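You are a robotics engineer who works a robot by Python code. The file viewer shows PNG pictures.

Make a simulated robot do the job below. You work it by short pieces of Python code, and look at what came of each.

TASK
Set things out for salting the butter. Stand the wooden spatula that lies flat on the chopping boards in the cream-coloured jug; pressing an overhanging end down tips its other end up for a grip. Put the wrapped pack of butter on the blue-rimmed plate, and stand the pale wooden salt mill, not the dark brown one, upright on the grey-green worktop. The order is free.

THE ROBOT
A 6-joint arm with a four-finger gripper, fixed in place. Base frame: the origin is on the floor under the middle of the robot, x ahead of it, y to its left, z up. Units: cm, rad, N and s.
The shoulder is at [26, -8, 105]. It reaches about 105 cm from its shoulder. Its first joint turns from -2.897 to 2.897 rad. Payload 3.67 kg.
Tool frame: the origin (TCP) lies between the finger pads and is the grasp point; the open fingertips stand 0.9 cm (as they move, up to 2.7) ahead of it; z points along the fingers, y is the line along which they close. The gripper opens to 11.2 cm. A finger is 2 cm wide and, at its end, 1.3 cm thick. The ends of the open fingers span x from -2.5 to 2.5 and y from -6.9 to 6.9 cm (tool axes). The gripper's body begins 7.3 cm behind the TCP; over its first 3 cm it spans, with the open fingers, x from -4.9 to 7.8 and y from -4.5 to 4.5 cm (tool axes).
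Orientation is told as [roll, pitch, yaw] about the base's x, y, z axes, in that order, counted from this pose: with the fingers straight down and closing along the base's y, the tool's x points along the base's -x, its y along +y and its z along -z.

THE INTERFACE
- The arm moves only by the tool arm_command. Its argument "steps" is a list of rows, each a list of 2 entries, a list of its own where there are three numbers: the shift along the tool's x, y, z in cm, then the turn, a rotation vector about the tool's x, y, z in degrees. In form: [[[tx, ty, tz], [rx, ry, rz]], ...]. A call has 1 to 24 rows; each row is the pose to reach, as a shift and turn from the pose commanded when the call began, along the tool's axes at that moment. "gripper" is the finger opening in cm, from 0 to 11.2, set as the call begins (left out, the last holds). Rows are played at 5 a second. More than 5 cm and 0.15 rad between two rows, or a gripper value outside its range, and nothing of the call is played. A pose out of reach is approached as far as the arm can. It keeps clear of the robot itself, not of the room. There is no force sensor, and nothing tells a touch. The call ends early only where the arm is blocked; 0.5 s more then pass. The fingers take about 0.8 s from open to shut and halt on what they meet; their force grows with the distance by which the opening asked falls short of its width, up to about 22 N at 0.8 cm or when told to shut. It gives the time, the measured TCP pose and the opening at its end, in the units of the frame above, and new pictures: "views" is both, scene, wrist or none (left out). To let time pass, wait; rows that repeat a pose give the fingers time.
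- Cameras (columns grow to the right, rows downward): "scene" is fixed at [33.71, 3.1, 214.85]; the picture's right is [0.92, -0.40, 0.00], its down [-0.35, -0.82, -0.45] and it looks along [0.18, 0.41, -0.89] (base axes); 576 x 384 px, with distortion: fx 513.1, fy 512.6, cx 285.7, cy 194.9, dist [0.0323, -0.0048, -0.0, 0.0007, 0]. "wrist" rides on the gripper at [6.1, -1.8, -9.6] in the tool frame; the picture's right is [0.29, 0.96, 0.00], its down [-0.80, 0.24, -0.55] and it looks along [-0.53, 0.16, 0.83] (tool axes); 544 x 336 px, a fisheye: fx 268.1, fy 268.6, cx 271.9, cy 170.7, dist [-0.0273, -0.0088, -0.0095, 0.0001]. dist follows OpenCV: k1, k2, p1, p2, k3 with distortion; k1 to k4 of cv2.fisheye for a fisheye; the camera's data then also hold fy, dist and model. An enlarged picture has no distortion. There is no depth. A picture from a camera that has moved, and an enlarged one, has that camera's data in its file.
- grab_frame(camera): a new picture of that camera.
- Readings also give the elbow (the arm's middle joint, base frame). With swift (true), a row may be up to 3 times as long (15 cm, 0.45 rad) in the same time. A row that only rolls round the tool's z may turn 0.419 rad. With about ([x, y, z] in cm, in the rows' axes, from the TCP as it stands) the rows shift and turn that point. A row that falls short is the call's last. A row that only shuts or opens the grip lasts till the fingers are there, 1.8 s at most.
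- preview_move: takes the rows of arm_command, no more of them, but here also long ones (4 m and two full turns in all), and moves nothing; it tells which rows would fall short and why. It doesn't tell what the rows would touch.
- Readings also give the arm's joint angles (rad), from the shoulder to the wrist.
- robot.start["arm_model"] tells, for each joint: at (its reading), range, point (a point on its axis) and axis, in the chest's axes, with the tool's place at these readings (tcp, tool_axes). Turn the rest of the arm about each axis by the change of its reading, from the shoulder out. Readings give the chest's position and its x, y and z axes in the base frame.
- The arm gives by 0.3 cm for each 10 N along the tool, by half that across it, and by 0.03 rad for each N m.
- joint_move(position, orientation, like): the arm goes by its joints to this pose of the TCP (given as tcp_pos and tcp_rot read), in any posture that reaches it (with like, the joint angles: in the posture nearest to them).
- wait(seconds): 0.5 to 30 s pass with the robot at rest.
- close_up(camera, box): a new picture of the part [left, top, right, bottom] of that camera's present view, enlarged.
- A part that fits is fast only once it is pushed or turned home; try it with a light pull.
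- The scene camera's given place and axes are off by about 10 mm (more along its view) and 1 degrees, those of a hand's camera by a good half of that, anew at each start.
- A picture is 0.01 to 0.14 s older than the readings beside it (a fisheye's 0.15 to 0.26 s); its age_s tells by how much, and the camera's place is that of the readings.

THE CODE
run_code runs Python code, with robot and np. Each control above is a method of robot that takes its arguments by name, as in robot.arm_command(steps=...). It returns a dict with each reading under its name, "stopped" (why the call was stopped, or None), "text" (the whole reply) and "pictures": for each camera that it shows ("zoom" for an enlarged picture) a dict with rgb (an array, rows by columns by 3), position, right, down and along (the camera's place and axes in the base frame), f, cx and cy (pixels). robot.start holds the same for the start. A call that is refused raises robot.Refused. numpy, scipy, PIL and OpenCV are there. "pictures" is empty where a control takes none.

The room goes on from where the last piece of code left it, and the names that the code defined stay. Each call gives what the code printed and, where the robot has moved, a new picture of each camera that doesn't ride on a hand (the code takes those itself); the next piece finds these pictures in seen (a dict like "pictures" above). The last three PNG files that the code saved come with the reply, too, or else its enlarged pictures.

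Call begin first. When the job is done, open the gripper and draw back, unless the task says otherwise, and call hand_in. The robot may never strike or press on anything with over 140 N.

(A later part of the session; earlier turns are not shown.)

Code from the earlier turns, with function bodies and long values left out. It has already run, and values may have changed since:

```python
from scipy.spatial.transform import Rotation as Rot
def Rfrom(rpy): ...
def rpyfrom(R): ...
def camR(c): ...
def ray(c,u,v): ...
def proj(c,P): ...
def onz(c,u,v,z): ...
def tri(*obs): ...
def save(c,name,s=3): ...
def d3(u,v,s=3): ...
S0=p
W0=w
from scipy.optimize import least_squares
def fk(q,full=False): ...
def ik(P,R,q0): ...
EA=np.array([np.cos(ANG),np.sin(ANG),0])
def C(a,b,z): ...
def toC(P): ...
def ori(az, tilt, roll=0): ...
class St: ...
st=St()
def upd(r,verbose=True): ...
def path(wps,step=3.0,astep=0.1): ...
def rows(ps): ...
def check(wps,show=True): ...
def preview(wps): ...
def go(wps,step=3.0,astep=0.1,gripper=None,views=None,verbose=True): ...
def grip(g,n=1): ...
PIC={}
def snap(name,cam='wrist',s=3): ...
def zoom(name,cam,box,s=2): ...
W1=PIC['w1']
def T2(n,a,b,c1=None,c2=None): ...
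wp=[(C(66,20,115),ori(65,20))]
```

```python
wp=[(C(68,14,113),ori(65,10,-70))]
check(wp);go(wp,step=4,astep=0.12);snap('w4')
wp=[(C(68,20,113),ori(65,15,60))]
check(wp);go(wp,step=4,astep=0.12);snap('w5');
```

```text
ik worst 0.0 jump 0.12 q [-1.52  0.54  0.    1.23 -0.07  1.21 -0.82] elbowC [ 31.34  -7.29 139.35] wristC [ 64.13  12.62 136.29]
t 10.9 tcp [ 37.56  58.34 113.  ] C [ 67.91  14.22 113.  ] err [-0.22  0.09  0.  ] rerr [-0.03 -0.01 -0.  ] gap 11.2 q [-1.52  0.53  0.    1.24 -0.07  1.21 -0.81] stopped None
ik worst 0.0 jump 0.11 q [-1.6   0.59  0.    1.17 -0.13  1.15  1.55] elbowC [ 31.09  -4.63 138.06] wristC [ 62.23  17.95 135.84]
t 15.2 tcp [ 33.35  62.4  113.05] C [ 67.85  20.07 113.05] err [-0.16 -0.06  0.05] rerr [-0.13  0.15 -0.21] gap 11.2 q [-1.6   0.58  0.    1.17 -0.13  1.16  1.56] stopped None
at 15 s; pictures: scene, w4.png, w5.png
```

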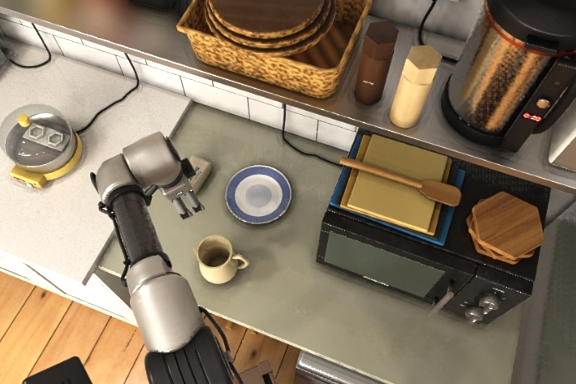

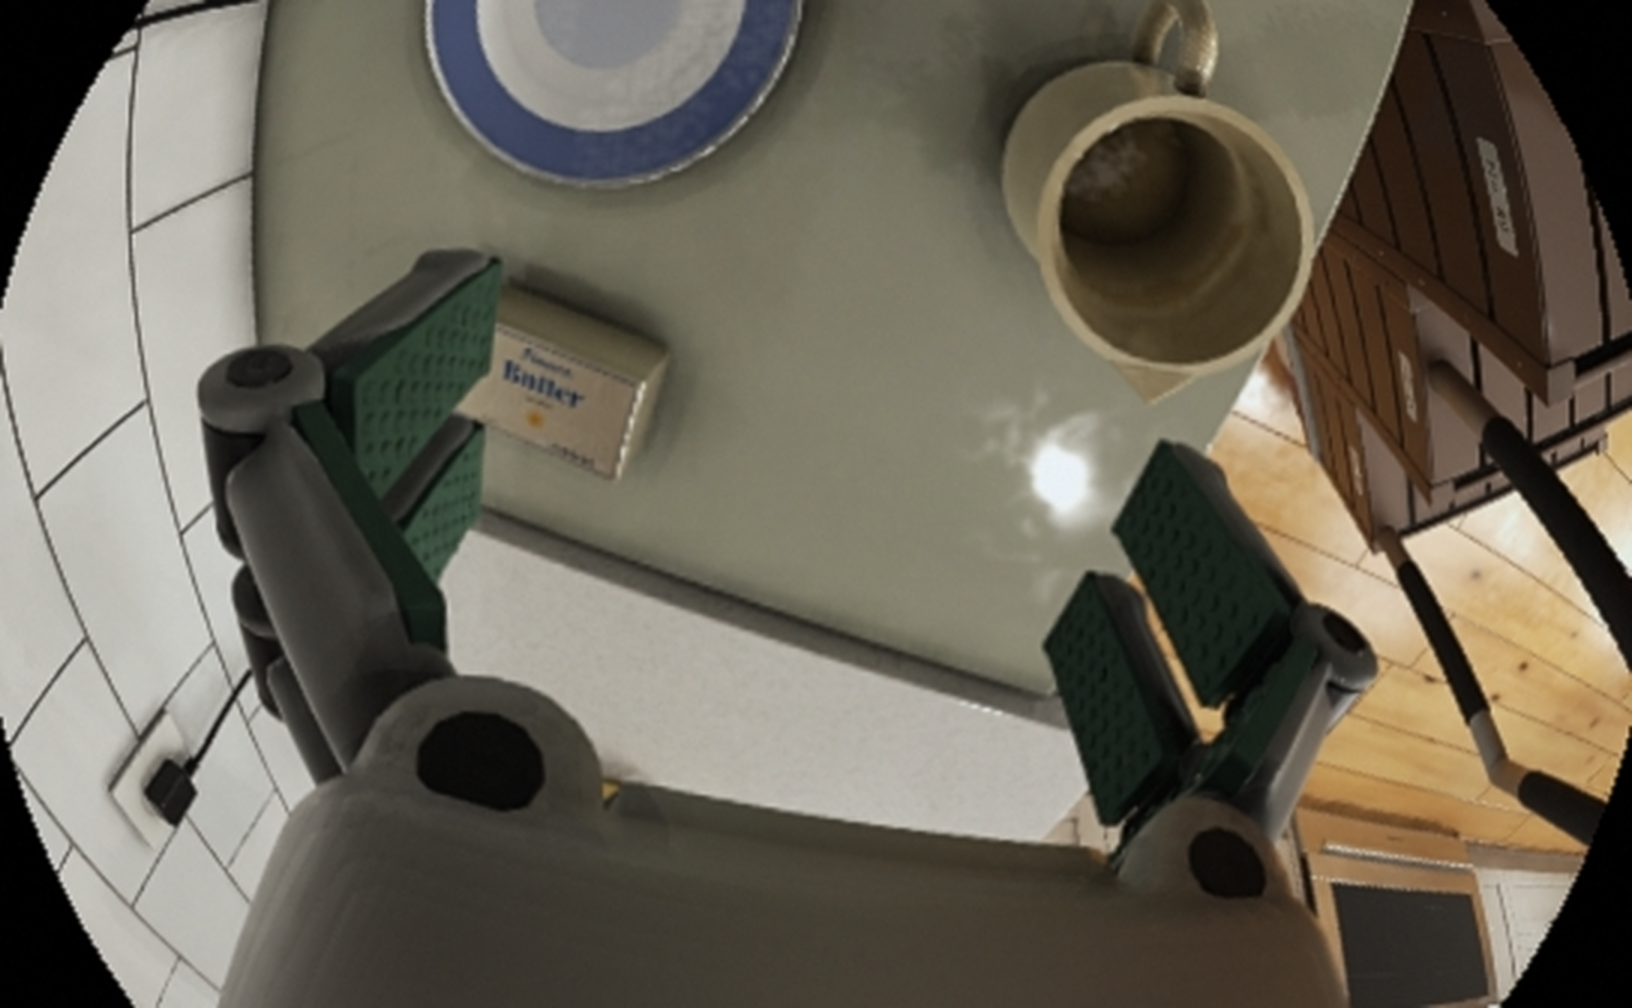

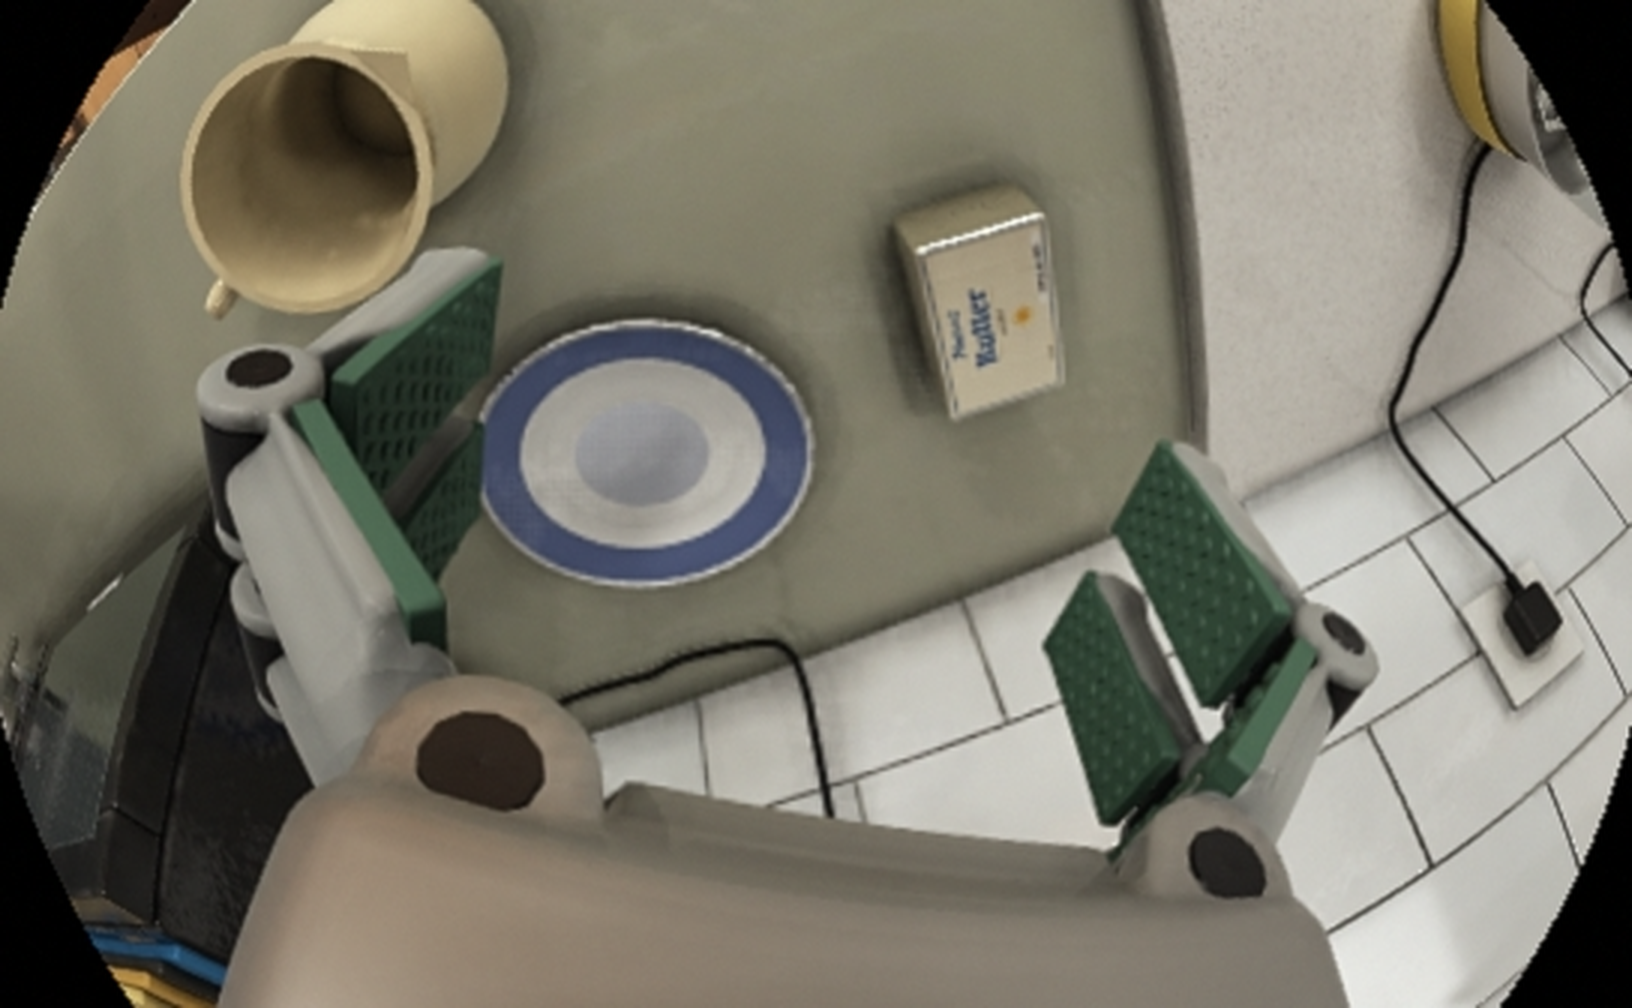

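```python
PIC['s0']=S0;PIC['w0']=W0;PIC['za']=Za;PIC['zb']=Zb;PIC['zc']=Zc
for k in ('za','zb','zc'):
    for a in ('right','down','along'): PIC[k][a]=S0[a]
SC={'s0':3,'za':1.5,'zb':1.5,'zc':1.5}
ISS={'s0','za','zb','zc'}
OBS={
'sun':{'zc':(261,109),'w1':(1319,302),'w2':(984,580),'w3':(822,384),'w4':(535,419),'w5':(1023,316)},
'plate':{'zc':(516.5,200.5),'w1':(1131,196),'w2':(729,441),'w3':(489,175),'w5':(642,454),'w0':(1589,347)},
'spout':{'zc':(280,391),'w1':(1409,155),'w2':(1076,315),'w4':(1150,405),'w5':(408,52)},
'bBL':{'zc':(277,53),'w1':(1296,331),'w2':(952,620),'w3':(791,443),'w5':(1064,382)},
'bBR':{'zc':(346,82),'w2':(895,590),'w3':(701,390),'w5':(953,418)},
'bFL':{'zc':(208,151),'w2':(1047,549),'w3':(913,351),'w4':(618,478),'w5':(1044,214)},
'bFR':{'zc':(279,184),'w2':(993,516),'w3':(826,284),'w4':(641,385),'w5':(917,251)},
'bFRb':{'zc':(284,204),'w2':(987,483),'w3':(828,240),'w4':(668,348),'w5':(895,217),'w1':(1320,228)},
't1':{'s0':(748,357),'w1':(1120,364),'w2':(740,665),'w3':(547,491),'w5':(964,601),'w4':(252,174)},
't1u':{'s0':(745,292),'w1':(1118,444),'w2':(729,763),'w3':(506,609),'w5':(1006,722),'w4':(133,232)},
't2':{'s0':(949,423),'w1':(942,305),'w2':(523,577),'w5':(697,702)},
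't2u':{'s0':(953,361),'w1':(936,389),'w2':(491,674),'w3':(120,415)},
'cnr':{'s0':(574,295),'w1':(1250,421),'w2':(911,737),'w3':(765,600)},
'wcnr':{'s0':(247,847),'w2':(1433,283),'w3':(1486,64)},
'mwFLb':{'s0':(950,785),'w0':(1482,315),'w2':(498,152)},
'winBL':{'s0':(972,781),'w0':(1480,332),'w2':(447,154)},
'hend':{'za':(189,192),'w1':(848,453),'w2':(222,718)},
'topFL':{'za':(214,364),'w1':(807,336),'w2':(112,528)},
'timer':{'s0':(1596,351),'w1':(237,860)},
}
def corr(c,x,scene):
    c=dict(c);R=camR(c);U,_,V=np.linalg.svd(R);R=U@V
    dx=x[:6] if scene else x[6:12]
    c['position']=np.array(c['position'])+R@dx[:3]
    R=R@Rot.from_rotvec(np.radians(dx[3:])).as_matrix()
    c['right'],c['down'],c['along']=R.T
    return c
def bundle():
    names=list(OBS)
    P0=[tri(*[(PIC[k],*d3(*uv,SC.get(k,3))) for k,uv in OBS[n].items()])[0] for n in names]
    def f(x,det=False):
        cams={k:corr(PIC[k],x,k in ISS) for k in {k for n in names for k in OBS[n]}}
        out=[x[:3]/1.0,x[3:6]/1.0,x[6:9]/0.5,x[9:12]/0.6];D={}
        for i,n in enumerate(names):
            for k,uv in OBS[n].items():
                s=SC.get(k,3);e=(proj(cams[k],x[12+3*i:15+3*i])[0]-np.array(d3(*uv,s)))
                sc=PIC[k]['f']/(513 if k in ISS else 268)
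                out.append(e/sc/0.5);D[n,k]=e/sc
        return D if det else np.concatenate(out)
    s=least_squares(f,np.r_[np.zeros(12),np.ravel(P0)],loss='soft_l1')
    D=f(s.x,True)
    print('cal',s.x[:12]);PT={}
    for i,n in enumerate(names):
        PT[n]=s.x[12+3*i:15+3*i]
        print(n,toC(PT[n]),{k:round(float(np.linalg.norm(D[n,k])),1) for k in OBS[n]})
    return s.x[:12],PT
CAL,PT=bundle()
def cam(k): return corr(PIC[k],CAL,k in ISS)
def TT(**kw):
    P,e=tri(*[(cam(k),*d3(*uv,SC.get(k,3))) for k,uv in kw.items()]);return toC(P),e
def OZ(k,u,v,z): return toC(onz(cam(k),*d3(u,v,SC.get(k,3)),z))
```

```text
cal [-0.54 -0.16  0.65  0.39  0.11  0.44  0.06 -0.42 -0.99 -0.5  -0.01  0.44]
sun [81.78 28.73 92.66] {'zc': 0.8, 'w1': 0.3, 'w2': 0.7, 'w3': 1.1, 'w4': 1.0, 'w5': 0.5}
plate [82.8   8.59 89.1 ] {'zc': 0.1, 'w1': 1.1, 'w2': 1.2, 'w3': 2.5, 'w5': 1.8, 'w0': 1.2}
spout [ 59.02  14.96 100.74] {'zc': 0.4, 'w1': 3.1, 'w2': 0.9, 'w4': 1.2, 'w5': 0.6}
bBL [86.42 29.75 92.85] {'zc': 0.1, 'w1': 0.4, 'w2': 1.2, 'w3': 1.8, 'w5': 0.4}
bBR [85.98 23.91 92.62] {'zc': 0.5, 'w2': 0.2, 'w3': 2.4, 'w5': 0.6}
bFL [77.38 31.14 92.  ] {'zc': 0.9, 'w2': 1.1, 'w3': 1.7, 'w4': 1.0, 'w5': 1.1}
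bFR [76.8  25.33 92.09] {'zc': 1.6, 'w2': 1.3, 'w3': 1.9, 'w4': 0.9, 'w5': 1.0}
bFRb [76.59 25.16 89.03] {'zc': 1.0, 'w2': 0.9, 'w3': 0.6, 'w4': 3.1, 'w5': 1.0, 'w1': 0.8}
t1 [105.21  20.59  89.52] {'s0': 0.5, 'w1': 0.3, 'w2': 0.7, 'w3': 2.1, 'w5': 2.0, 'w4': 0.2}
t1u [105.63  20.64  99.27] {'s0': 0.5, 'w1': 0.7, 'w2': 0.2, 'w3': 2.0, 'w5': 3.6, 'w4': 0.5}
t2 [104.73  -0.43  89.64] {'s0': 0.7, 'w1': 0.6, 'w2': 0.2, 'w5': 2.0}
t2u [ 94.71  -3.36 106.32] {'s0': 19.9, 'w1': 0.5, 'w2': 15.0, 'w3': 12.1}
cnr [105.39  39.7   90.46] {'s0': 0.5, 'w1': 0.6, 'w2': 0.7, 'w3': 0.6}
wcnr [44.31 40.34 90.  ] {'s0': 0.5, 'w2': 2.6, 'w3': 0.3}
mwFLb [ 70.09 -12.53  90.74] {'s0': 0.5, 'w0': 0.7, 'w2': 0.1}
winBL [ 70.32 -14.7   92.81] {'s0': 1.7, 'w0': 0.5, 'w2': 0.4}
hend [ 83.23 -11.87 119.55] {'za': 0.4, 'w1': 0.9, 'w2': 0.5}
topFL [ 73.88 -16.46 118.83] {'za': 0.2, 'w1': 0.4, 'w2': 0.2}
timer [ 82.79 -39.58 149.42] {'s0': 0.1, 'w1': 0.1}
at 15 s; pictures: none, as the robot has not moved
```

```python
del OBS['t2u']
PV={}
def corr2(c,x,scene,y=None):
    c=corr(c,x,scene)
    if y is not None:
        c['position']=c['position']+y[:3]
        R=Rot.from_rotvec(np.radians(y[3:])).as_matrix()@camR(c);c['right'],c['down'],c['along']=R.T
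    return c
def bundle(show=True):
    names=list(OBS);keys=sorted({k for n in names for k in OBS[n]});wk=[k for k in keys if k not in ISS]
    P0=[tri(*[(PIC[k],*d3(*uv,SC.get(k,3))) for k,uv in OBS[n].items()])[0] for n in names]
    o=12+6*len(wk)
    def f(x,det=False):
        Y=x[12:o].reshape(-1,6)
        cams={k:corr2(PIC[k],x,k in ISS,Y[wk.index(k)] if k in wk else None) for k in keys}
        out=[x[:3]/1.0,x[3:6]/1.0,x[6:9]/0.4,x[9:12]/0.5,Y[:,:3].ravel()/0.08,Y[:,3:].ravel()/0.2];D={}
        X=x[o:].reshape(-1,3)
        for k in keys:
            ii=[i for i,n in enumerate(names) if k in OBS[n]]
            uv=(np.array([OBS[names[i]][k] for i in ii])+.5)/SC.get(k,3)-.5
            sc=PIC[k]['f']/(513 if k in ISS else 268)
            e=(proj(cams[k],X[ii])-uv)/sc
            out.append(e.ravel()/0.5)
            if det:
                for i,ee in zip(ii,e):D[names[i],k]=ee
        return D if det else np.concatenate(out)
    s=least_squares(f,np.r_[np.zeros(o),np.ravel(P0)],loss='soft_l1',max_nfev=40)
    D=f(s.x,True)
    print('cal',s.x[:12]);PT={}
    for i,k in enumerate(wk): PV[k]=s.x[12+6*i:18+6*i];print(k,PV[k])
    for i,n in enumerate(names):
        PT[n]=s.x[o+3*i:o+3+3*i]
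        if show: print(n,toC(PT[n]),{k:round(float(np.linalg.norm(D[n,k])),1) for k in OBS[n]})
    return s.x[:12],PT
CAL,PT=bundle()
def cam(k): return corr2(PIC[k],CAL,k in ISS,PV.get(k))
for k in ['w1','w2','w3','w4','w5']:
    P,R=PIC[k]['tcp'];print(R.T@(PIC[k]['position']-P),R.T@PIC[k]['along'],PIC[k]['age_s'])
```

```text
cal [-0.54 -0.56 -0.07  0.46  0.16  0.17  0.04 -0.09 -0.91 -0.44 -0.09  0.37]
w0 [ 0.01 -0.   -0.   -0.04 -0.05 -0.15]
w1 [ 0.   -0.02  0.03 -0.02 -0.14  0.1 ]
w2 [-0.01  0.22 -0.09  0.07  0.15 -0.07]
w3 [-0.02 -0.08  0.   -0.18  0.16 -0.04]
w4 [ 0.03  0.01 -0.02  0.14 -0.02 -0.17]
w5 [-0.01 -0.01  0.06  0.02 -0.13  1.49]
sun [82.13 29.08 92.55] {'zc': 0.3, 'w1': 0.3, 'w2': 0.1, 'w3': 0.4, 'w4': 0.3, 'w5': 0.0}
plate [83.43  8.76 88.93] {'zc': 0.3, 'w1': 0.8, 'w2': 0.3, 'w3': 0.2, 'w5': 0.3, 'w0': 0.6}
spout [ 59.37  14.93 101.48] {'zc': 0.5, 'w1': 0.6, 'w2': 0.8, 'w4': 0.5, 'w5': 0.6}
bBL [87.28 30.42 92.21] {'zc': 0.3, 'w1': 0.4, 'w2': 0.9, 'w3': 0.4, 'w5': 0.2}
bBR [86.68 24.33 92.35] {'zc': 0.6, 'w2': 0.3, 'w3': 0.4, 'w5': 0.6}
bFL [77.59 31.37 92.1 ] {'zc': 0.4, 'w2': 0.4, 'w3': 0.5, 'w4': 0.7, 'w5': 0.3}
bFR [76.84 25.45 92.49] {'zc': 1.3, 'w2': 0.6, 'w3': 0.4, 'w4': 1.0, 'w5': 0.5}
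bFRb [76.9  25.37 88.87] {'zc': 0.2, 'w2': 1.5, 'w3': 0.5, 'w4': 1.4, 'w5': 0.7, 'w1': 0.7}
t1 [106.31  21.13  88.96] {'s0': 0.5, 'w1': 0.3, 'w2': 0.6, 'w3': 0.2, 'w5': 0.2, 'w4': 0.2}
t1u [106.58  21.1   98.96] {'s0': 0.4, 'w1': 0.7, 'w2': 0.2, 'w3': 0.2, 'w5': 0.8, 'w4': 0.8}
t2 [106.13  -0.1   89.06] {'s0': 0.3, 'w1': 0.4, 'w2': 0.4, 'w5': 0.1}
cnr [106.38  40.31  89.9 ] {'s0': 0.1, 'w1': 0.8, 'w2': 0.8, 'w3': 0.3}
wcnr [44.41 40.31 90.33] {'s0': 0.6, 'w2': 1.0, 'w3': 0.2}
mwFLb [ 70.85 -12.45  90.07] {'s0': 0.4, 'w0': 0.7, 'w2': 0.3}
winBL [ 71.05 -14.61  92.22] {'s0': 1.3, 'w0': 0.4, 'w2': 0.4}
hend [ 84.07 -11.73 119.46] {'za': 0.4, 'w1': 0.5, 'w2': 0.4}
topFL [ 74.64 -16.4  118.71] {'za': 0.2, 'w1': 0.1, 'w2': 0.0}
timer [ 83.43 -39.64 149.95] {'s0': 0.1, 'w1': 0.1}
[ 6.05 -1.76 -9.56] [-0.53  0.16  0.83] 0.195
[ 6.14 -1.87 -9.86] [-0.53  0.16  0.83] 0.199
[ 6.14 -2.01 -9.69] [-0.53  0.16  0.83] 0.195
[ 6.15 -1.79 -9.72] [-0.53  0.16  0.83] 0.189
[ 6.01 -1.79 -9.58] [-0.53  0.16  0.83] 0.197
at 15 s; pictures: none, as the robot has not moved
```

```python
def settle(t=0.5):
    r=robot.wait(seconds=t);upd(r,False)
def snap(name,cam='wrist',s=3,w=True):
    if w: settle()
    c=robot.grab_frame(camera=cam)['pictures'][cam];c['tcp']=(st.mP.copy(),st.mR.copy());PIC[name]=c;SC[name]=s
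    if cam=='scene': ISS.add(name)
    save(c,name+'.png',s);return c
def zoom(name,cam,box,s=2):
    c=robot.close_up(camera=cam,box=box)['pictures']['zoom'];c['tcp']=(st.mP.copy(),st.mR.copy());PIC[name]=c;SC[name]=s
    if cam=='scene':
        ISS.add(name)
        for a in ('right','down','along'): c[a]=S0[a]
    save(c,name+'.png',s);return c
for t in (25,30,35,40):
    print(t,end=' ');check([(C(72,26,105),ori(39.5,t)),(C(81.5,27.9,92.8),ori(39.5,t))])
    print(t,end=' ');check([(C(72,26,105),ori(39.5,t)),(C(81.5,27.9,99),ori(39.5,t))])
```

```text
25 ik worst 0.0 jump 0.14 q [-1.6   1.2   0.    0.6  -0.39  1.09  1.05] elbowC [ 40.69   5.69 116.58] wristC [ 71.55  28.93 114.23]
25 ik worst 0.0 jump 0.32 q [-1.6   1.23  0.    0.39 -0.36  1.27  0.98] elbowC [ 40.84   5.9  115.62] wristC [ 71.55  28.93 120.43]
30 ik worst 0.0 jump 0.1 q [-1.62  1.13  0.    0.79 -0.51  0.95  1.18] elbowC [ 39.66   5.4  119.43] wristC [ 69.73  29.12 113.28]
30 ik worst 0.0 jump 0.18 q [-1.62  1.1   0.    0.69 -0.47  1.07  1.1 ] elbowC [ 39.31   5.12 120.61] wristC [ 69.73  29.12 119.48]
35 ik worst 0.0 jump 0.09 q [-1.63  1.09  0.    0.94 -0.67  0.84  1.32] elbowC [ 38.89   5.17 121.23] wristC [ 68.    29.29 112.17]
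35 ik worst 0.0 jump 0.15 q [-1.63  1.04  0.    0.86 -0.61  0.95  1.23] elbowC [ 38.29   4.7  122.95] wristC [ 68.    29.29 118.37]
40 ik worst 0.0 jump 0.11 q [-1.63  1.06  0.    1.06 -0.85  0.77  1.49] elbowC [ 38.36   4.95 122.44] wristC [ 66.37  29.46 110.91]
40 ik worst 0.0 jump 0.13 q [-1.64  1.    0.    0.99 -0.76  0.86  1.38] elbowC [ 37.55   4.36 124.48] wristC [ 66.37  29.46 117.11]
at 15 s; pictures: none, as the robot has not moved
```

```python
Rb=ori(39.5,28);Pb=C(81.9,27.9,92.8)
wp=[(C(72,26,106),Rb),(Pb-7*Rb[:,2],Rb)]
check(wp);go(wp,step=3,astep=0.1,gripper=9.0);snap('w6')
c=cam('w6')
print([proj(c,PT[n])[0]*3+1 for n in ('sun','bBL','bBR','bFL','bFR','bFRb')])
```

```text
ik worst 0.0 jump 0.1 q [-1.64  1.03  0.    0.82 -0.46  1.04  1.14] elbowC [ 37.81   4.83 123.42] wristC [ 67.58  29.38 119.86]
t 17.8 tcp [34.99 75.82 98.89] C [78.55 28.32 98.89] err [-0.12  0.01 -0.09] rerr [-0.03 -0.05 -0.22] gap 9.0 q [-1.65  1.02  0.    0.83 -0.46  1.04  1.15] stopped None
[array([859.42, 343.89]), array([871.67, 456.3 ]), array([665.58, 409.17]), array([1013.49,  213.27]), array([722.56, 132.8 ]), array([754.57,  49.41])]
at 18 s; pictures: scene, w6.png
```

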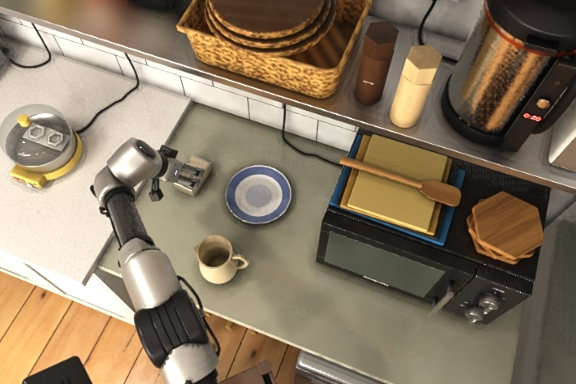

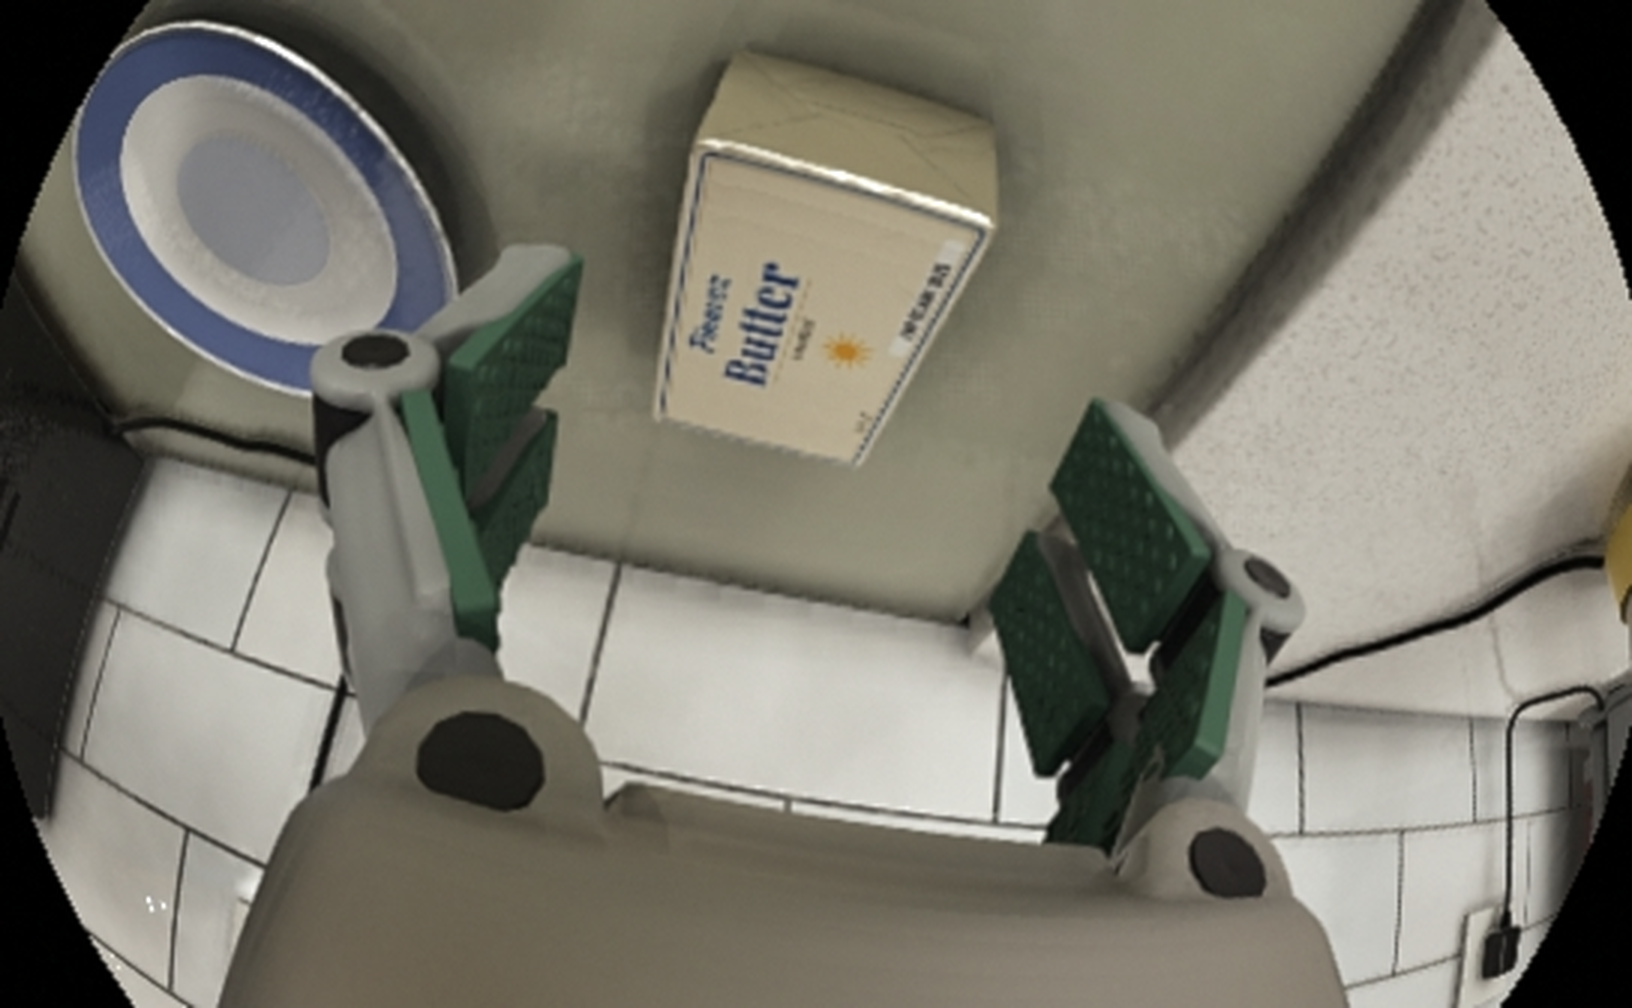

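```python
for n,uv in dict(sun=(845,351),bBL=(859,467),bBR=(655,417),bFL=(993,224),bFR=(697,146),bFRb=(741,47),plate=(254,206),t1=(620,564),t1u=(583,722),t2=(290,492)).items(): OBS[n]['w6']=uv
CAL,PT=bundle()
def toolcam():
    c=dict(PIC['w6']);c['position']=np.array([6.1,-1.8,-9.6])
    P,R=PIC['w6']['tcp']
    for a in ('right','down','along'): c[a]=R.T@PIC['w6'][a]
    return corr(c,CAL,False)
tc=toolcam()
def ony(u,v,y):
    d=ray(tc,*d3(u,v));o=tc['position'];return o+d*(y-o[1])/d[1]
print(ony(502,259,-5.6),ony(1163,441,5.6),ony(1115,527,5.6),ony(1090,573,5.6),ony(1045,645,5.6))
print(ony(582,259,-4.5),ony(1095,400,4.5),ony(1051,487,4.5),ony(1030,532,4.5),ony(989,603,4.5))
```

```text
cal [-0.7  -0.33 -0.24  0.61  0.21  0.19  0.11  0.1  -1.25 -0.65 -0.18  0.34]
w0 [-0.01 -0.   -0.   -0.02  0.02 -0.04]
w1 [ 0.01 -0.01  0.04 -0.01 -0.11  0.1 ]
w2 [-0.01  0.19 -0.09  0.04  0.22 -0.11]
w3 [ 0.02 -0.05  0.01 -0.21  0.13 -0.12]
w4 [ 0.03 -0.   -0.01  0.13 -0.03 -0.24]
w5 [ 0.02 -0.03  0.06  0.04 -0.16  1.45]
w6 [-0.09  0.01 -0.02  0.05 -0.16  0.02]
sun [81.91 28.89 93.27] {'zc': 0.3, 'w1': 0.3, 'w2': 0.2, 'w3': 0.3, 'w4': 0.4, 'w5': 0.0, 'w6': 0.1}
plate [83.3   8.71 89.5 ] {'zc': 0.3, 'w1': 0.8, 'w2': 0.3, 'w3': 0.3, 'w5': 0.3, 'w0': 0.6, 'w6': 0.5}
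spout [ 59.31  14.91 101.97] {'zc': 0.6, 'w1': 0.4, 'w2': 0.7, 'w4': 0.7, 'w5': 0.9}
bBL [86.92 30.17 93.13] {'zc': 0.3, 'w1': 0.4, 'w2': 1.2, 'w3': 0.5, 'w5': 0.1, 'w6': 0.6}
bBR [86.47 24.21 93.09] {'zc': 0.6, 'w2': 0.2, 'w3': 0.1, 'w5': 0.8, 'w6': 0.3}
bFL [77.31 31.02 93.08] {'zc': 0.6, 'w2': 0.7, 'w3': 0.2, 'w4': 0.6, 'w5': 0.6, 'w6': 0.3}
bFR [76.62 25.22 93.41] {'zc': 1.3, 'w2': 0.6, 'w3': 0.9, 'w4': 0.9, 'w5': 0.7, 'w6': 0.3}
bFRb [76.71 25.24 89.53] {'zc': 0.1, 'w2': 1.7, 'w3': 0.5, 'w4': 1.3, 'w5': 0.3, 'w1': 0.7, 'w6': 1.9}
t1 [105.86  20.95  89.82] {'s0': 0.7, 'w1': 0.1, 'w2': 0.6, 'w3': 0.2, 'w5': 0.1, 'w4': 0.5, 'w6': 0.2}
t1u [106.65  21.08  99.35] {'s0': 0.1, 'w1': 0.2, 'w2': 0.6, 'w3': 0.5, 'w5': 1.6, 'w4': 1.1, 'w6': 7.8}
t2 [105.87  -0.12  89.83] {'s0': 0.3, 'w1': 0.4, 'w2': 0.6, 'w5': 0.2, 'w6': 0.5}
cnr [106.13  40.08  90.67] {'s0': 0.1, 'w1': 0.8, 'w2': 0.9, 'w3': 0.4}
wcnr [44.48 40.28 90.72] {'s0': 0.4, 'w2': 1.2, 'w3': 0.3}
mwFLb [ 70.81 -12.42  90.47] {'s0': 0.4, 'w0': 0.9, 'w2': 0.3}
winBL [ 71.02 -14.6   92.62] {'s0': 1.4, 'w0': 0.4, 'w2': 0.3}
hend [ 83.82 -11.72 119.96] {'za': 0.5, 'w1': 0.5, 'w2': 0.4}
topFL [ 74.44 -16.36 119.17] {'za': 0.3, 'w1': 0.2, 'w2': 0.0}
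timer [ 83.06 -39.56 150.37] {'s0': 0.2, 'w1': 0.2}
[ 2.45 -5.6   0.6 ] [2.41 5.6  0.64] [0.51 5.6  0.66] [-0.55  5.6   0.61] [-2.5   5.6   0.65]
[ 2.43 -4.5   1.38] [2.39 4.5  1.55] [0.46 4.5  1.58] [-0.55  4.5   1.5 ] [-2.5   4.5   1.62]
at 18 s; pictures: none, as the robot has not moved
```

```python
del OBS['t1u']['w6']
FING=[((2.5,-5.6,0.9),(502,259)),((2.5,5.6,0.9),(1163,441)),((0.5,5.6,0.9),(1115,527)),((-0.5,5.6,0.9),(1090,573)),((-2.5,5.6,0.9),(1045,645)),((-0.5,-5.6,0.9),(486,424))]
TC0=dict(PIC['w6']);TC0['position']=np.array([6.1,-1.8,-9.6])
for a in ('right','down','along'): TC0[a]=np.mean([PIC[k]['tcp'][1].T@PIC[k][a] for k in ('w1','w2','w3','w4','w5','w6')],0)
print(TC0['right']*100,TC0['down']*100,TC0['along']*100)
def bundle(show=True):
    names=list(OBS);keys=sorted({k for n in names for k in OBS[n]});wk=[k for k in keys if k not in ISS]
    P0=[tri(*[(PIC[k],*d3(*uv,SC.get(k,3))) for k,uv in OBS[n].items()])[0] for n in names]
    o=12+6*len(wk)
    FX=np.array([a for a,b in FING]);FU=(np.array([b for a,b in FING])+.5)/3-.5
    def f(x,det=False):
        Y=x[12:o].reshape(-1,6)
        cams={k:corr2(PIC[k],x,k in ISS,Y[wk.index(k)] if k in wk else None) for k in keys}
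        ef=proj(corr(TC0,x,False),FX)-FU
        out=[x[:3]/1.0,x[3:6]/1.0,x[6:9]/0.5,x[9:12]/0.5,Y[:,:3].ravel()/0.08,Y[:,3:].ravel()/0.2,ef.ravel()/1.0];D={'f':ef}
        X=x[o:].reshape(-1,3)
        for k in keys:
            ii=[i for i,n in enumerate(names) if k in OBS[n]]
            uv=(np.array([OBS[names[i]][k] for i in ii])+.5)/SC.get(k,3)-.5
            sc=PIC[k]['f']/(513 if k in ISS else 268)
            e=(proj(cams[k],X[ii])-uv)/sc
            out.append(e.ravel()/0.5)
            if det:
                for i,ee in zip(ii,e):D[names[i],k]=ee
        return D if det else np.concatenate(out)
    s=least_squares(f,np.r_[np.zeros(o),np.ravel(P0)],loss='soft_l1',max_nfev=40)
    D=f(s.x,True)
    print('cal',s.x[:12],'fing',D['f'].ravel());PT={}
    for i,k in enumerate(wk): PV[k]=s.x[12+6*i:18+6*i]
    for i,n in enumerate(names):
        PT[n]=s.x[o+3*i:o+3+3*i]
        if show: print(n,toC(PT[n]),{k:round(float(np.linalg.norm(D[n,k])),1) for k in OBS[n]})
    return s.x[:12],PT
CAL,PT=bundle()
```

```text
[28.71 95.79 -0.03] [-79.71  23.88 -55.47] [-53.13  15.95  83.21]
cal [-0.66 -0.38  0.05  0.54  0.2   0.22  0.11 -0.08 -1.06 -0.62 -0.2   0.37] fing [ 0.38 -0.32  0.33 -0.9  -0.37  0.85 -0.08 -0.59 -0.25  0.46 -0.19  0.27]
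sun [81.96 28.87 93.02] {'zc': 0.3, 'w1': 0.3, 'w2': 0.2, 'w3': 0.3, 'w4': 0.4, 'w5': 0.1, 'w6': 0.2}
plate [83.35  8.69 89.23] {'zc': 0.3, 'w1': 0.8, 'w2': 0.3, 'w3': 0.2, 'w5': 0.3, 'w0': 0.6, 'w6': 0.5}
spout [ 59.35  14.91 101.7 ] {'zc': 0.6, 'w1': 0.5, 'w2': 0.6, 'w4': 0.7, 'w5': 0.8}
bBL [86.96 30.15 92.88] {'zc': 0.3, 'w1': 0.4, 'w2': 1.1, 'w3': 0.4, 'w5': 0.1, 'w6': 0.4}
bBR [86.53 24.19 92.81] {'zc': 0.6, 'w2': 0.2, 'w3': 0.2, 'w5': 0.8, 'w6': 0.2}
bFL [77.35 30.99 92.85] {'zc': 0.6, 'w2': 0.7, 'w3': 0.2, 'w4': 0.6, 'w5': 0.7, 'w6': 0.3}
bFR [76.67 25.2  93.16] {'zc': 1.3, 'w2': 0.6, 'w3': 0.9, 'w4': 0.9, 'w5': 0.8, 'w6': 0.4}
bFRb [76.74 25.22 89.29] {'zc': 0.1, 'w2': 1.7, 'w3': 0.6, 'w4': 1.4, 'w5': 0.3, 'w1': 0.7, 'w6': 1.8}
t1 [105.93  20.92  89.53] {'s0': 0.6, 'w1': 0.2, 'w2': 0.6, 'w3': 0.3, 'w5': 0.2, 'w4': 0.4, 'w6': 0.3}
t1u [106.27  20.92  99.42] {'s0': 0.5, 'w1': 0.6, 'w2': 0.3, 'w3': 0.2, 'w5': 0.8, 'w4': 1.0}
t2 [105.91  -0.15  89.54] {'s0': 0.3, 'w1': 0.4, 'w2': 0.5, 'w5': 0.4, 'w6': 0.4}
cnr [106.08  39.98  90.5 ] {'s0': 0.1, 'w1': 0.9, 'w2': 0.8, 'w3': 0.4}
wcnr [44.53 40.29 90.47] {'s0': 0.4, 'w2': 1.2, 'w3': 0.3}
mwFLb [ 70.83 -12.43  90.23] {'s0': 0.4, 'w0': 0.8, 'w2': 0.3}
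winBL [ 71.04 -14.6   92.37] {'s0': 1.4, 'w0': 0.4, 'w2': 0.4}
hend [ 83.86 -11.73 119.71] {'za': 0.5, 'w1': 0.5, 'w2': 0.4}
topFL [ 74.48 -16.37 118.93] {'za': 0.2, 'w1': 0.2, 'w2': 0.0}
timer [ 83.14 -39.56 150.09] {'s0': 0.2, 'w1': 0.2}
at 18 s; pictures: none, as the robot has not moved
```

```python
Rb=ori(40,28);Pb=C(81.7,27.65,93.1)
go([(Pb-5*Rb[:,2],Rb),(Pb,Rb)],step=1.5)
grip(6.8);snap('w7')
grip(5.6);snap('w8');print(st.last['finger_gap'])
```

```text
t 19.9 tcp [37.58 77.68 93.06] C [81.7  27.79 93.06] err [-0.1   0.09 -0.04] rerr [-0.06 -0.   -0.09] gap 9.0 q [-1.61  1.14  0.    0.74 -0.46  1.    1.12] stopped None
t 20.6 tcp [37.49 77.66 93.07] C [81.62 27.84 93.07] err [-0.19  0.07 -0.03] rerr [-0.06 -0.   -0.09] gap 6.79 q [-1.61  1.14  0.    0.75 -0.46  0.99  1.12] stopped None
t 22.6 tcp [37.49 77.67 93.11] C [81.63 27.84 93.11] err [-0.19  0.08  0.01] rerr [-0.33  0.15 -0.15] gap 6.19 q [-1.61  1.14  0.    0.74 -0.46  1.    1.11] stopped None
6.19
at 23 s; pictures: scene, w7.png, w8.png
```

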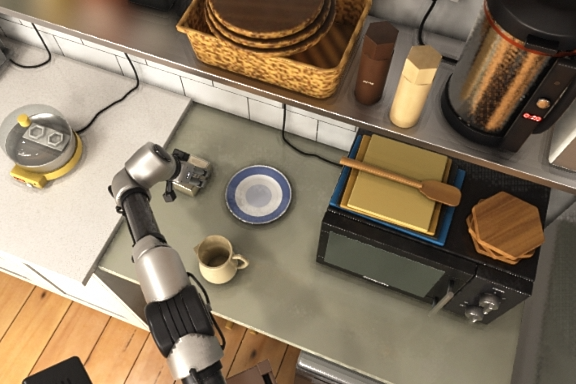

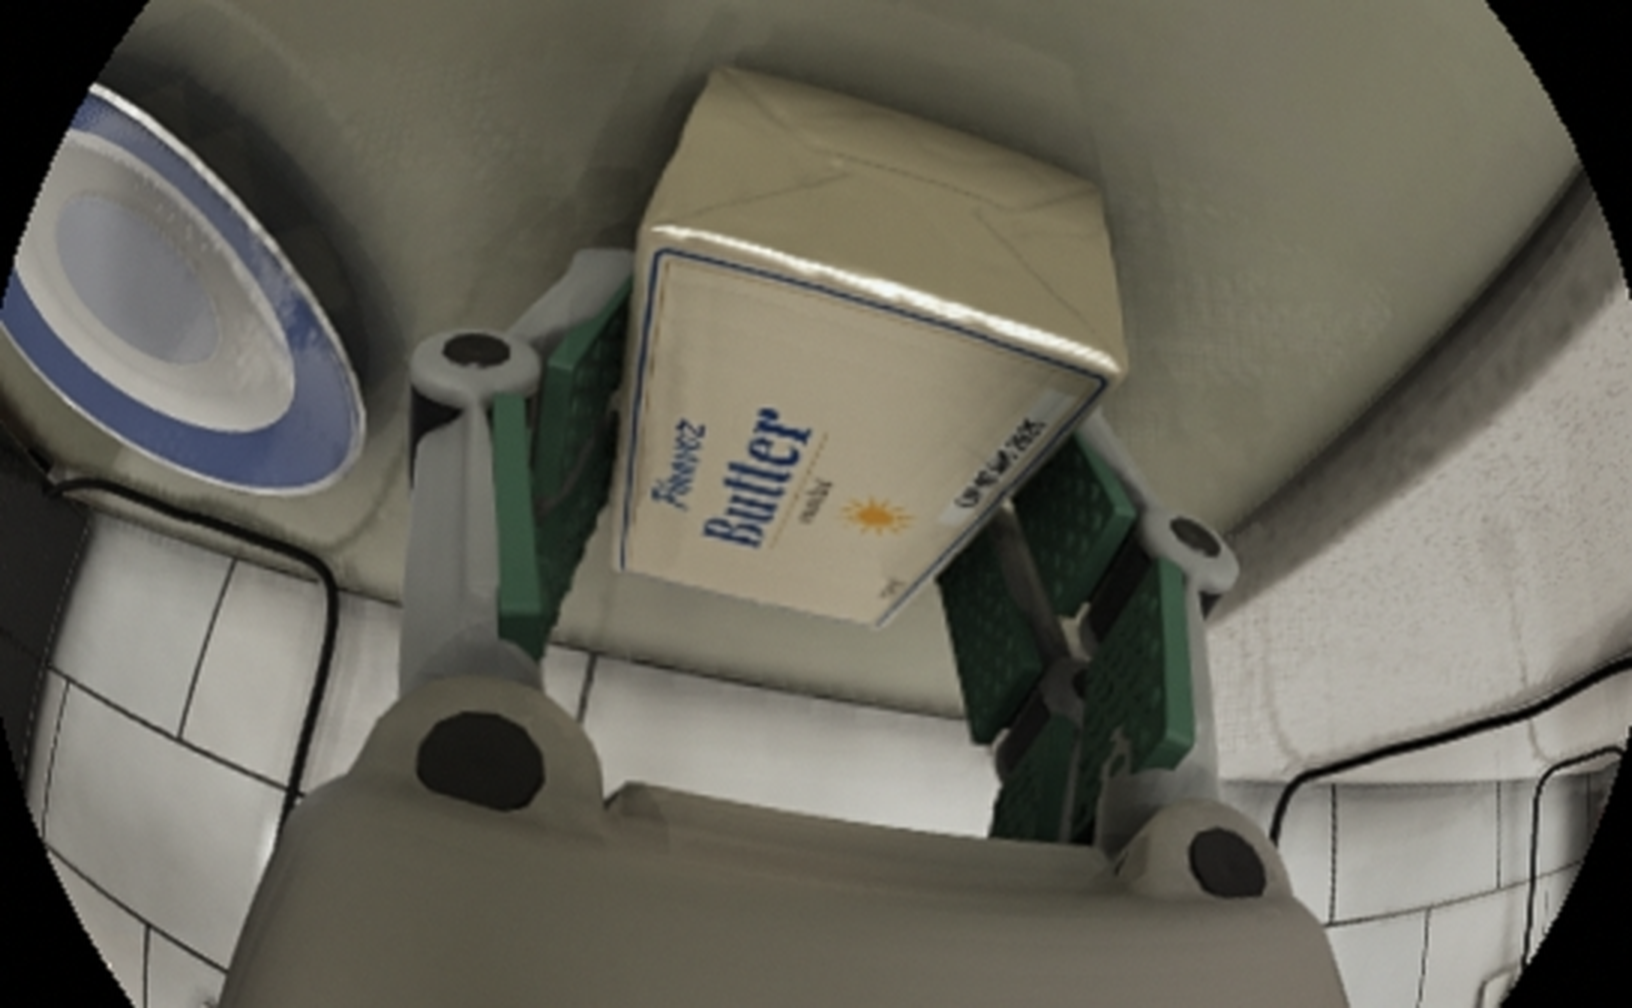

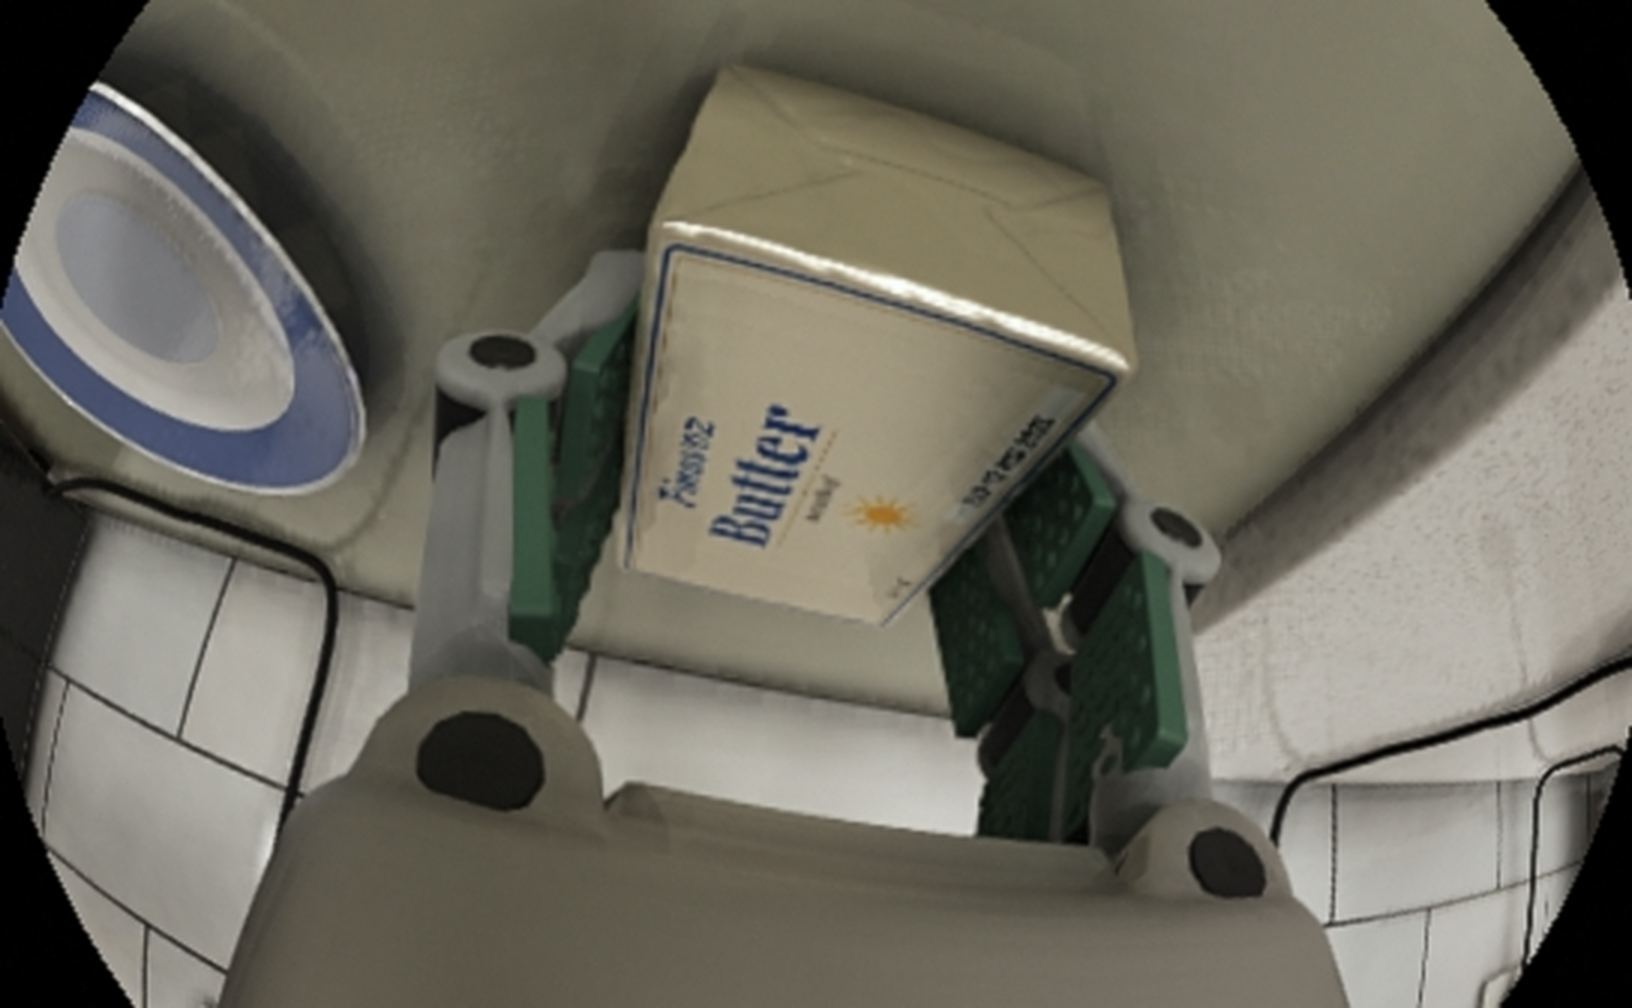

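```python
go([(Pb+np.array([0,0,1.5]),Rb),(Pb+C(-1,-2,6),Rb)],step=1.2)
snap('w9')
def fitcircle(obs,x0):
    def f(x):
        out=[]
        for k,pts in obs.items():
            c=cam(k)
            for uv in pts:
                P=toC(onz(c,*d3(*uv,SC.get(k,3)),x[2]));out.append(np.hypot(P[0]-x[0],P[1]-x[1])-x[3])
        return np.array(out)
    s=least_squares(f,x0);return s.x,np.abs(s.fun).max()
print('rim',fitcircle({'w5':[(650,318),(814,445),(640,587)],'w3':[(334,160),(470,26),(649,195),(520,324)],'w6':[(75,150),(195,21),(452,265)],'w2':[(595,435),(720,336),(864,452),(730,550)],'zc':[(397,200),(516,91),(635,195),(515,303)],'w7':[(366,425),(290,494),(95,87)]},[83,9,91,8.5]))
print('blue in',fitcircle({'w5':[(645,358),(766,452),(642,548),(520,455)],'w3':[(378,160),(478,68),(603,190)],'w6':[(121,155),(200,74),(397,275)],'w2':[(633,438),(725,366),(824,445),(730,516)],'zc':[(431,198),(516,123),(601,198),(516,275)],'w7':[(295,385),(243,431)]},[83,9,90,6]))
print('disc',fitcircle({'w5':[(642,402),(709,453),(643,506),(575,455)],'w3':[(427,170),(485,117),(551,182),(495,233)],'w6':[(179,180),(230,128),(330,238),(280,285)],'zc':[(469,201),(516,159),(564,201),(516,243)],'w7':[(55,235),(95,196),(219,325),(183,363)]},[83,9,89.5,3]))
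print('jug out',fitcircle({'w5':[(181,180),(310,42),(310,313),(434,180)],'w4':[(1037,235),(1175,96),(1313,235),(1195,373)],'w2':[(867,270),(965,179),(965,358)],'zc':[(360,342),(422,400),(358,463)],'w1':[(1284,115),(1335,71),(1350,171)]},[59,10,101,4]))
print('jug in',fitcircle({'w5':[(192,185),(310,56),(418,180)],'w4':[(1058,235),(1170,114),(1300,240),(1185,364)],'w2':[(887,260),(965,190),(1060,268)],'zc':[(299,402),(411,402),(355,457)]},[59,10,101,4]))
```

```text
t 25.0 tcp [38.27 75.49 99.04] C [80.62 25.76 99.04] err [-0.13  0.02 -0.06] rerr [-0.4   0.24 -0.14] gap 6.19 q [-1.6   1.01  0.    0.85 -0.45  1.02  1.09] stopped None
rim (array([83.31,  8.67, 90.7 ,  8.97]), np.float64(0.28058375918861245))
blue in (array([83.29,  8.67, 89.97,  6.45]), np.float64(0.14452536502539814))
disc (array([83.25,  8.68, 89.53,  3.59]), np.float64(0.20393479602268183))
jug out (array([ 60.5 ,   9.96, 101.4 ,   4.19]), np.float64(0.18314809218684225))
jug in (array([ 60.37,  10.06, 101.37,   3.7 ]), np.float64(0.10637745152916578))
at 25 s; pictures: scene, w9.png
```

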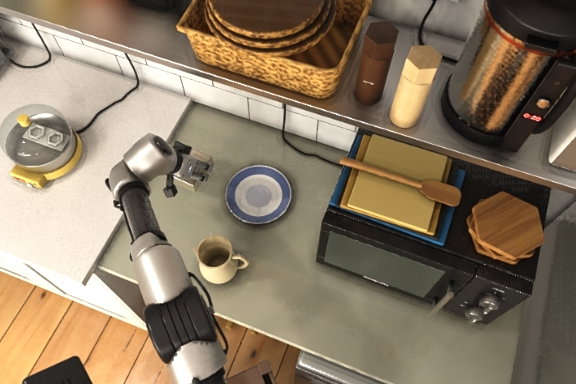

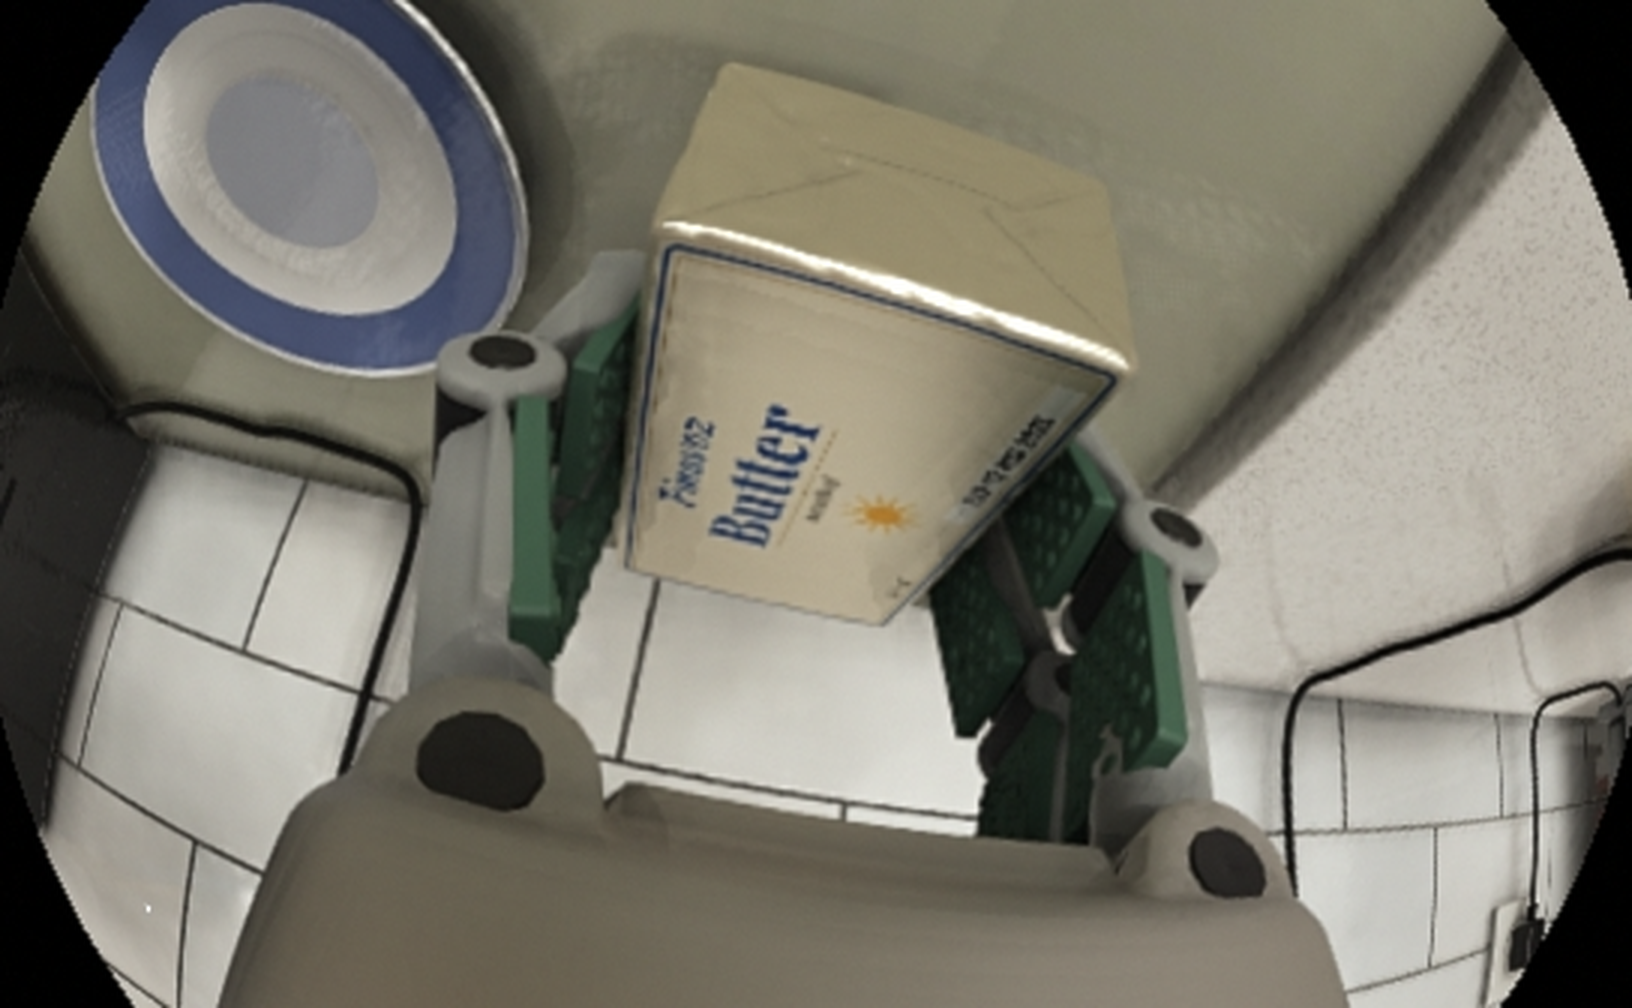

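```python
Rp=ori(45,28);Pp=C(83.1,8.6,93.8)
wp=[(Pp+C(0,0,6),Rp),(Pp+C(0,0,1.0),Rp)]
check(wp);go(wp[:1],step=2);go(wp[1:],step=1.2);snap('w10')
```

```text
ik worst 0.0 jump 0.12 q [-1.38  0.79  0.    1.41 -0.5   0.58  0.97] elbowC [ 39.85  -5.64 131.98] wristC [ 71.99   8.68 115.68]
t 27.8 tcp [52.09 65.05 99.8 ] C [82.89  8.59 99.8 ] err [-0.14 -0.16  0.  ] rerr [-0.29 -0.07 -0.1 ] gap 6.19 q [-1.39  0.73  0.    1.36 -0.45  0.68  0.91] stopped None
t 29.3 tcp [51.95 65.19 94.72] C [82.89  8.78 94.72] err [-0.28 -0.02 -0.08] rerr [-0.17 -0.12 -0.13] gap 6.19 q [-1.39  0.78  0.    1.42 -0.51  0.59  0.98] stopped None
at 30 s; pictures: scene, w10.png
```

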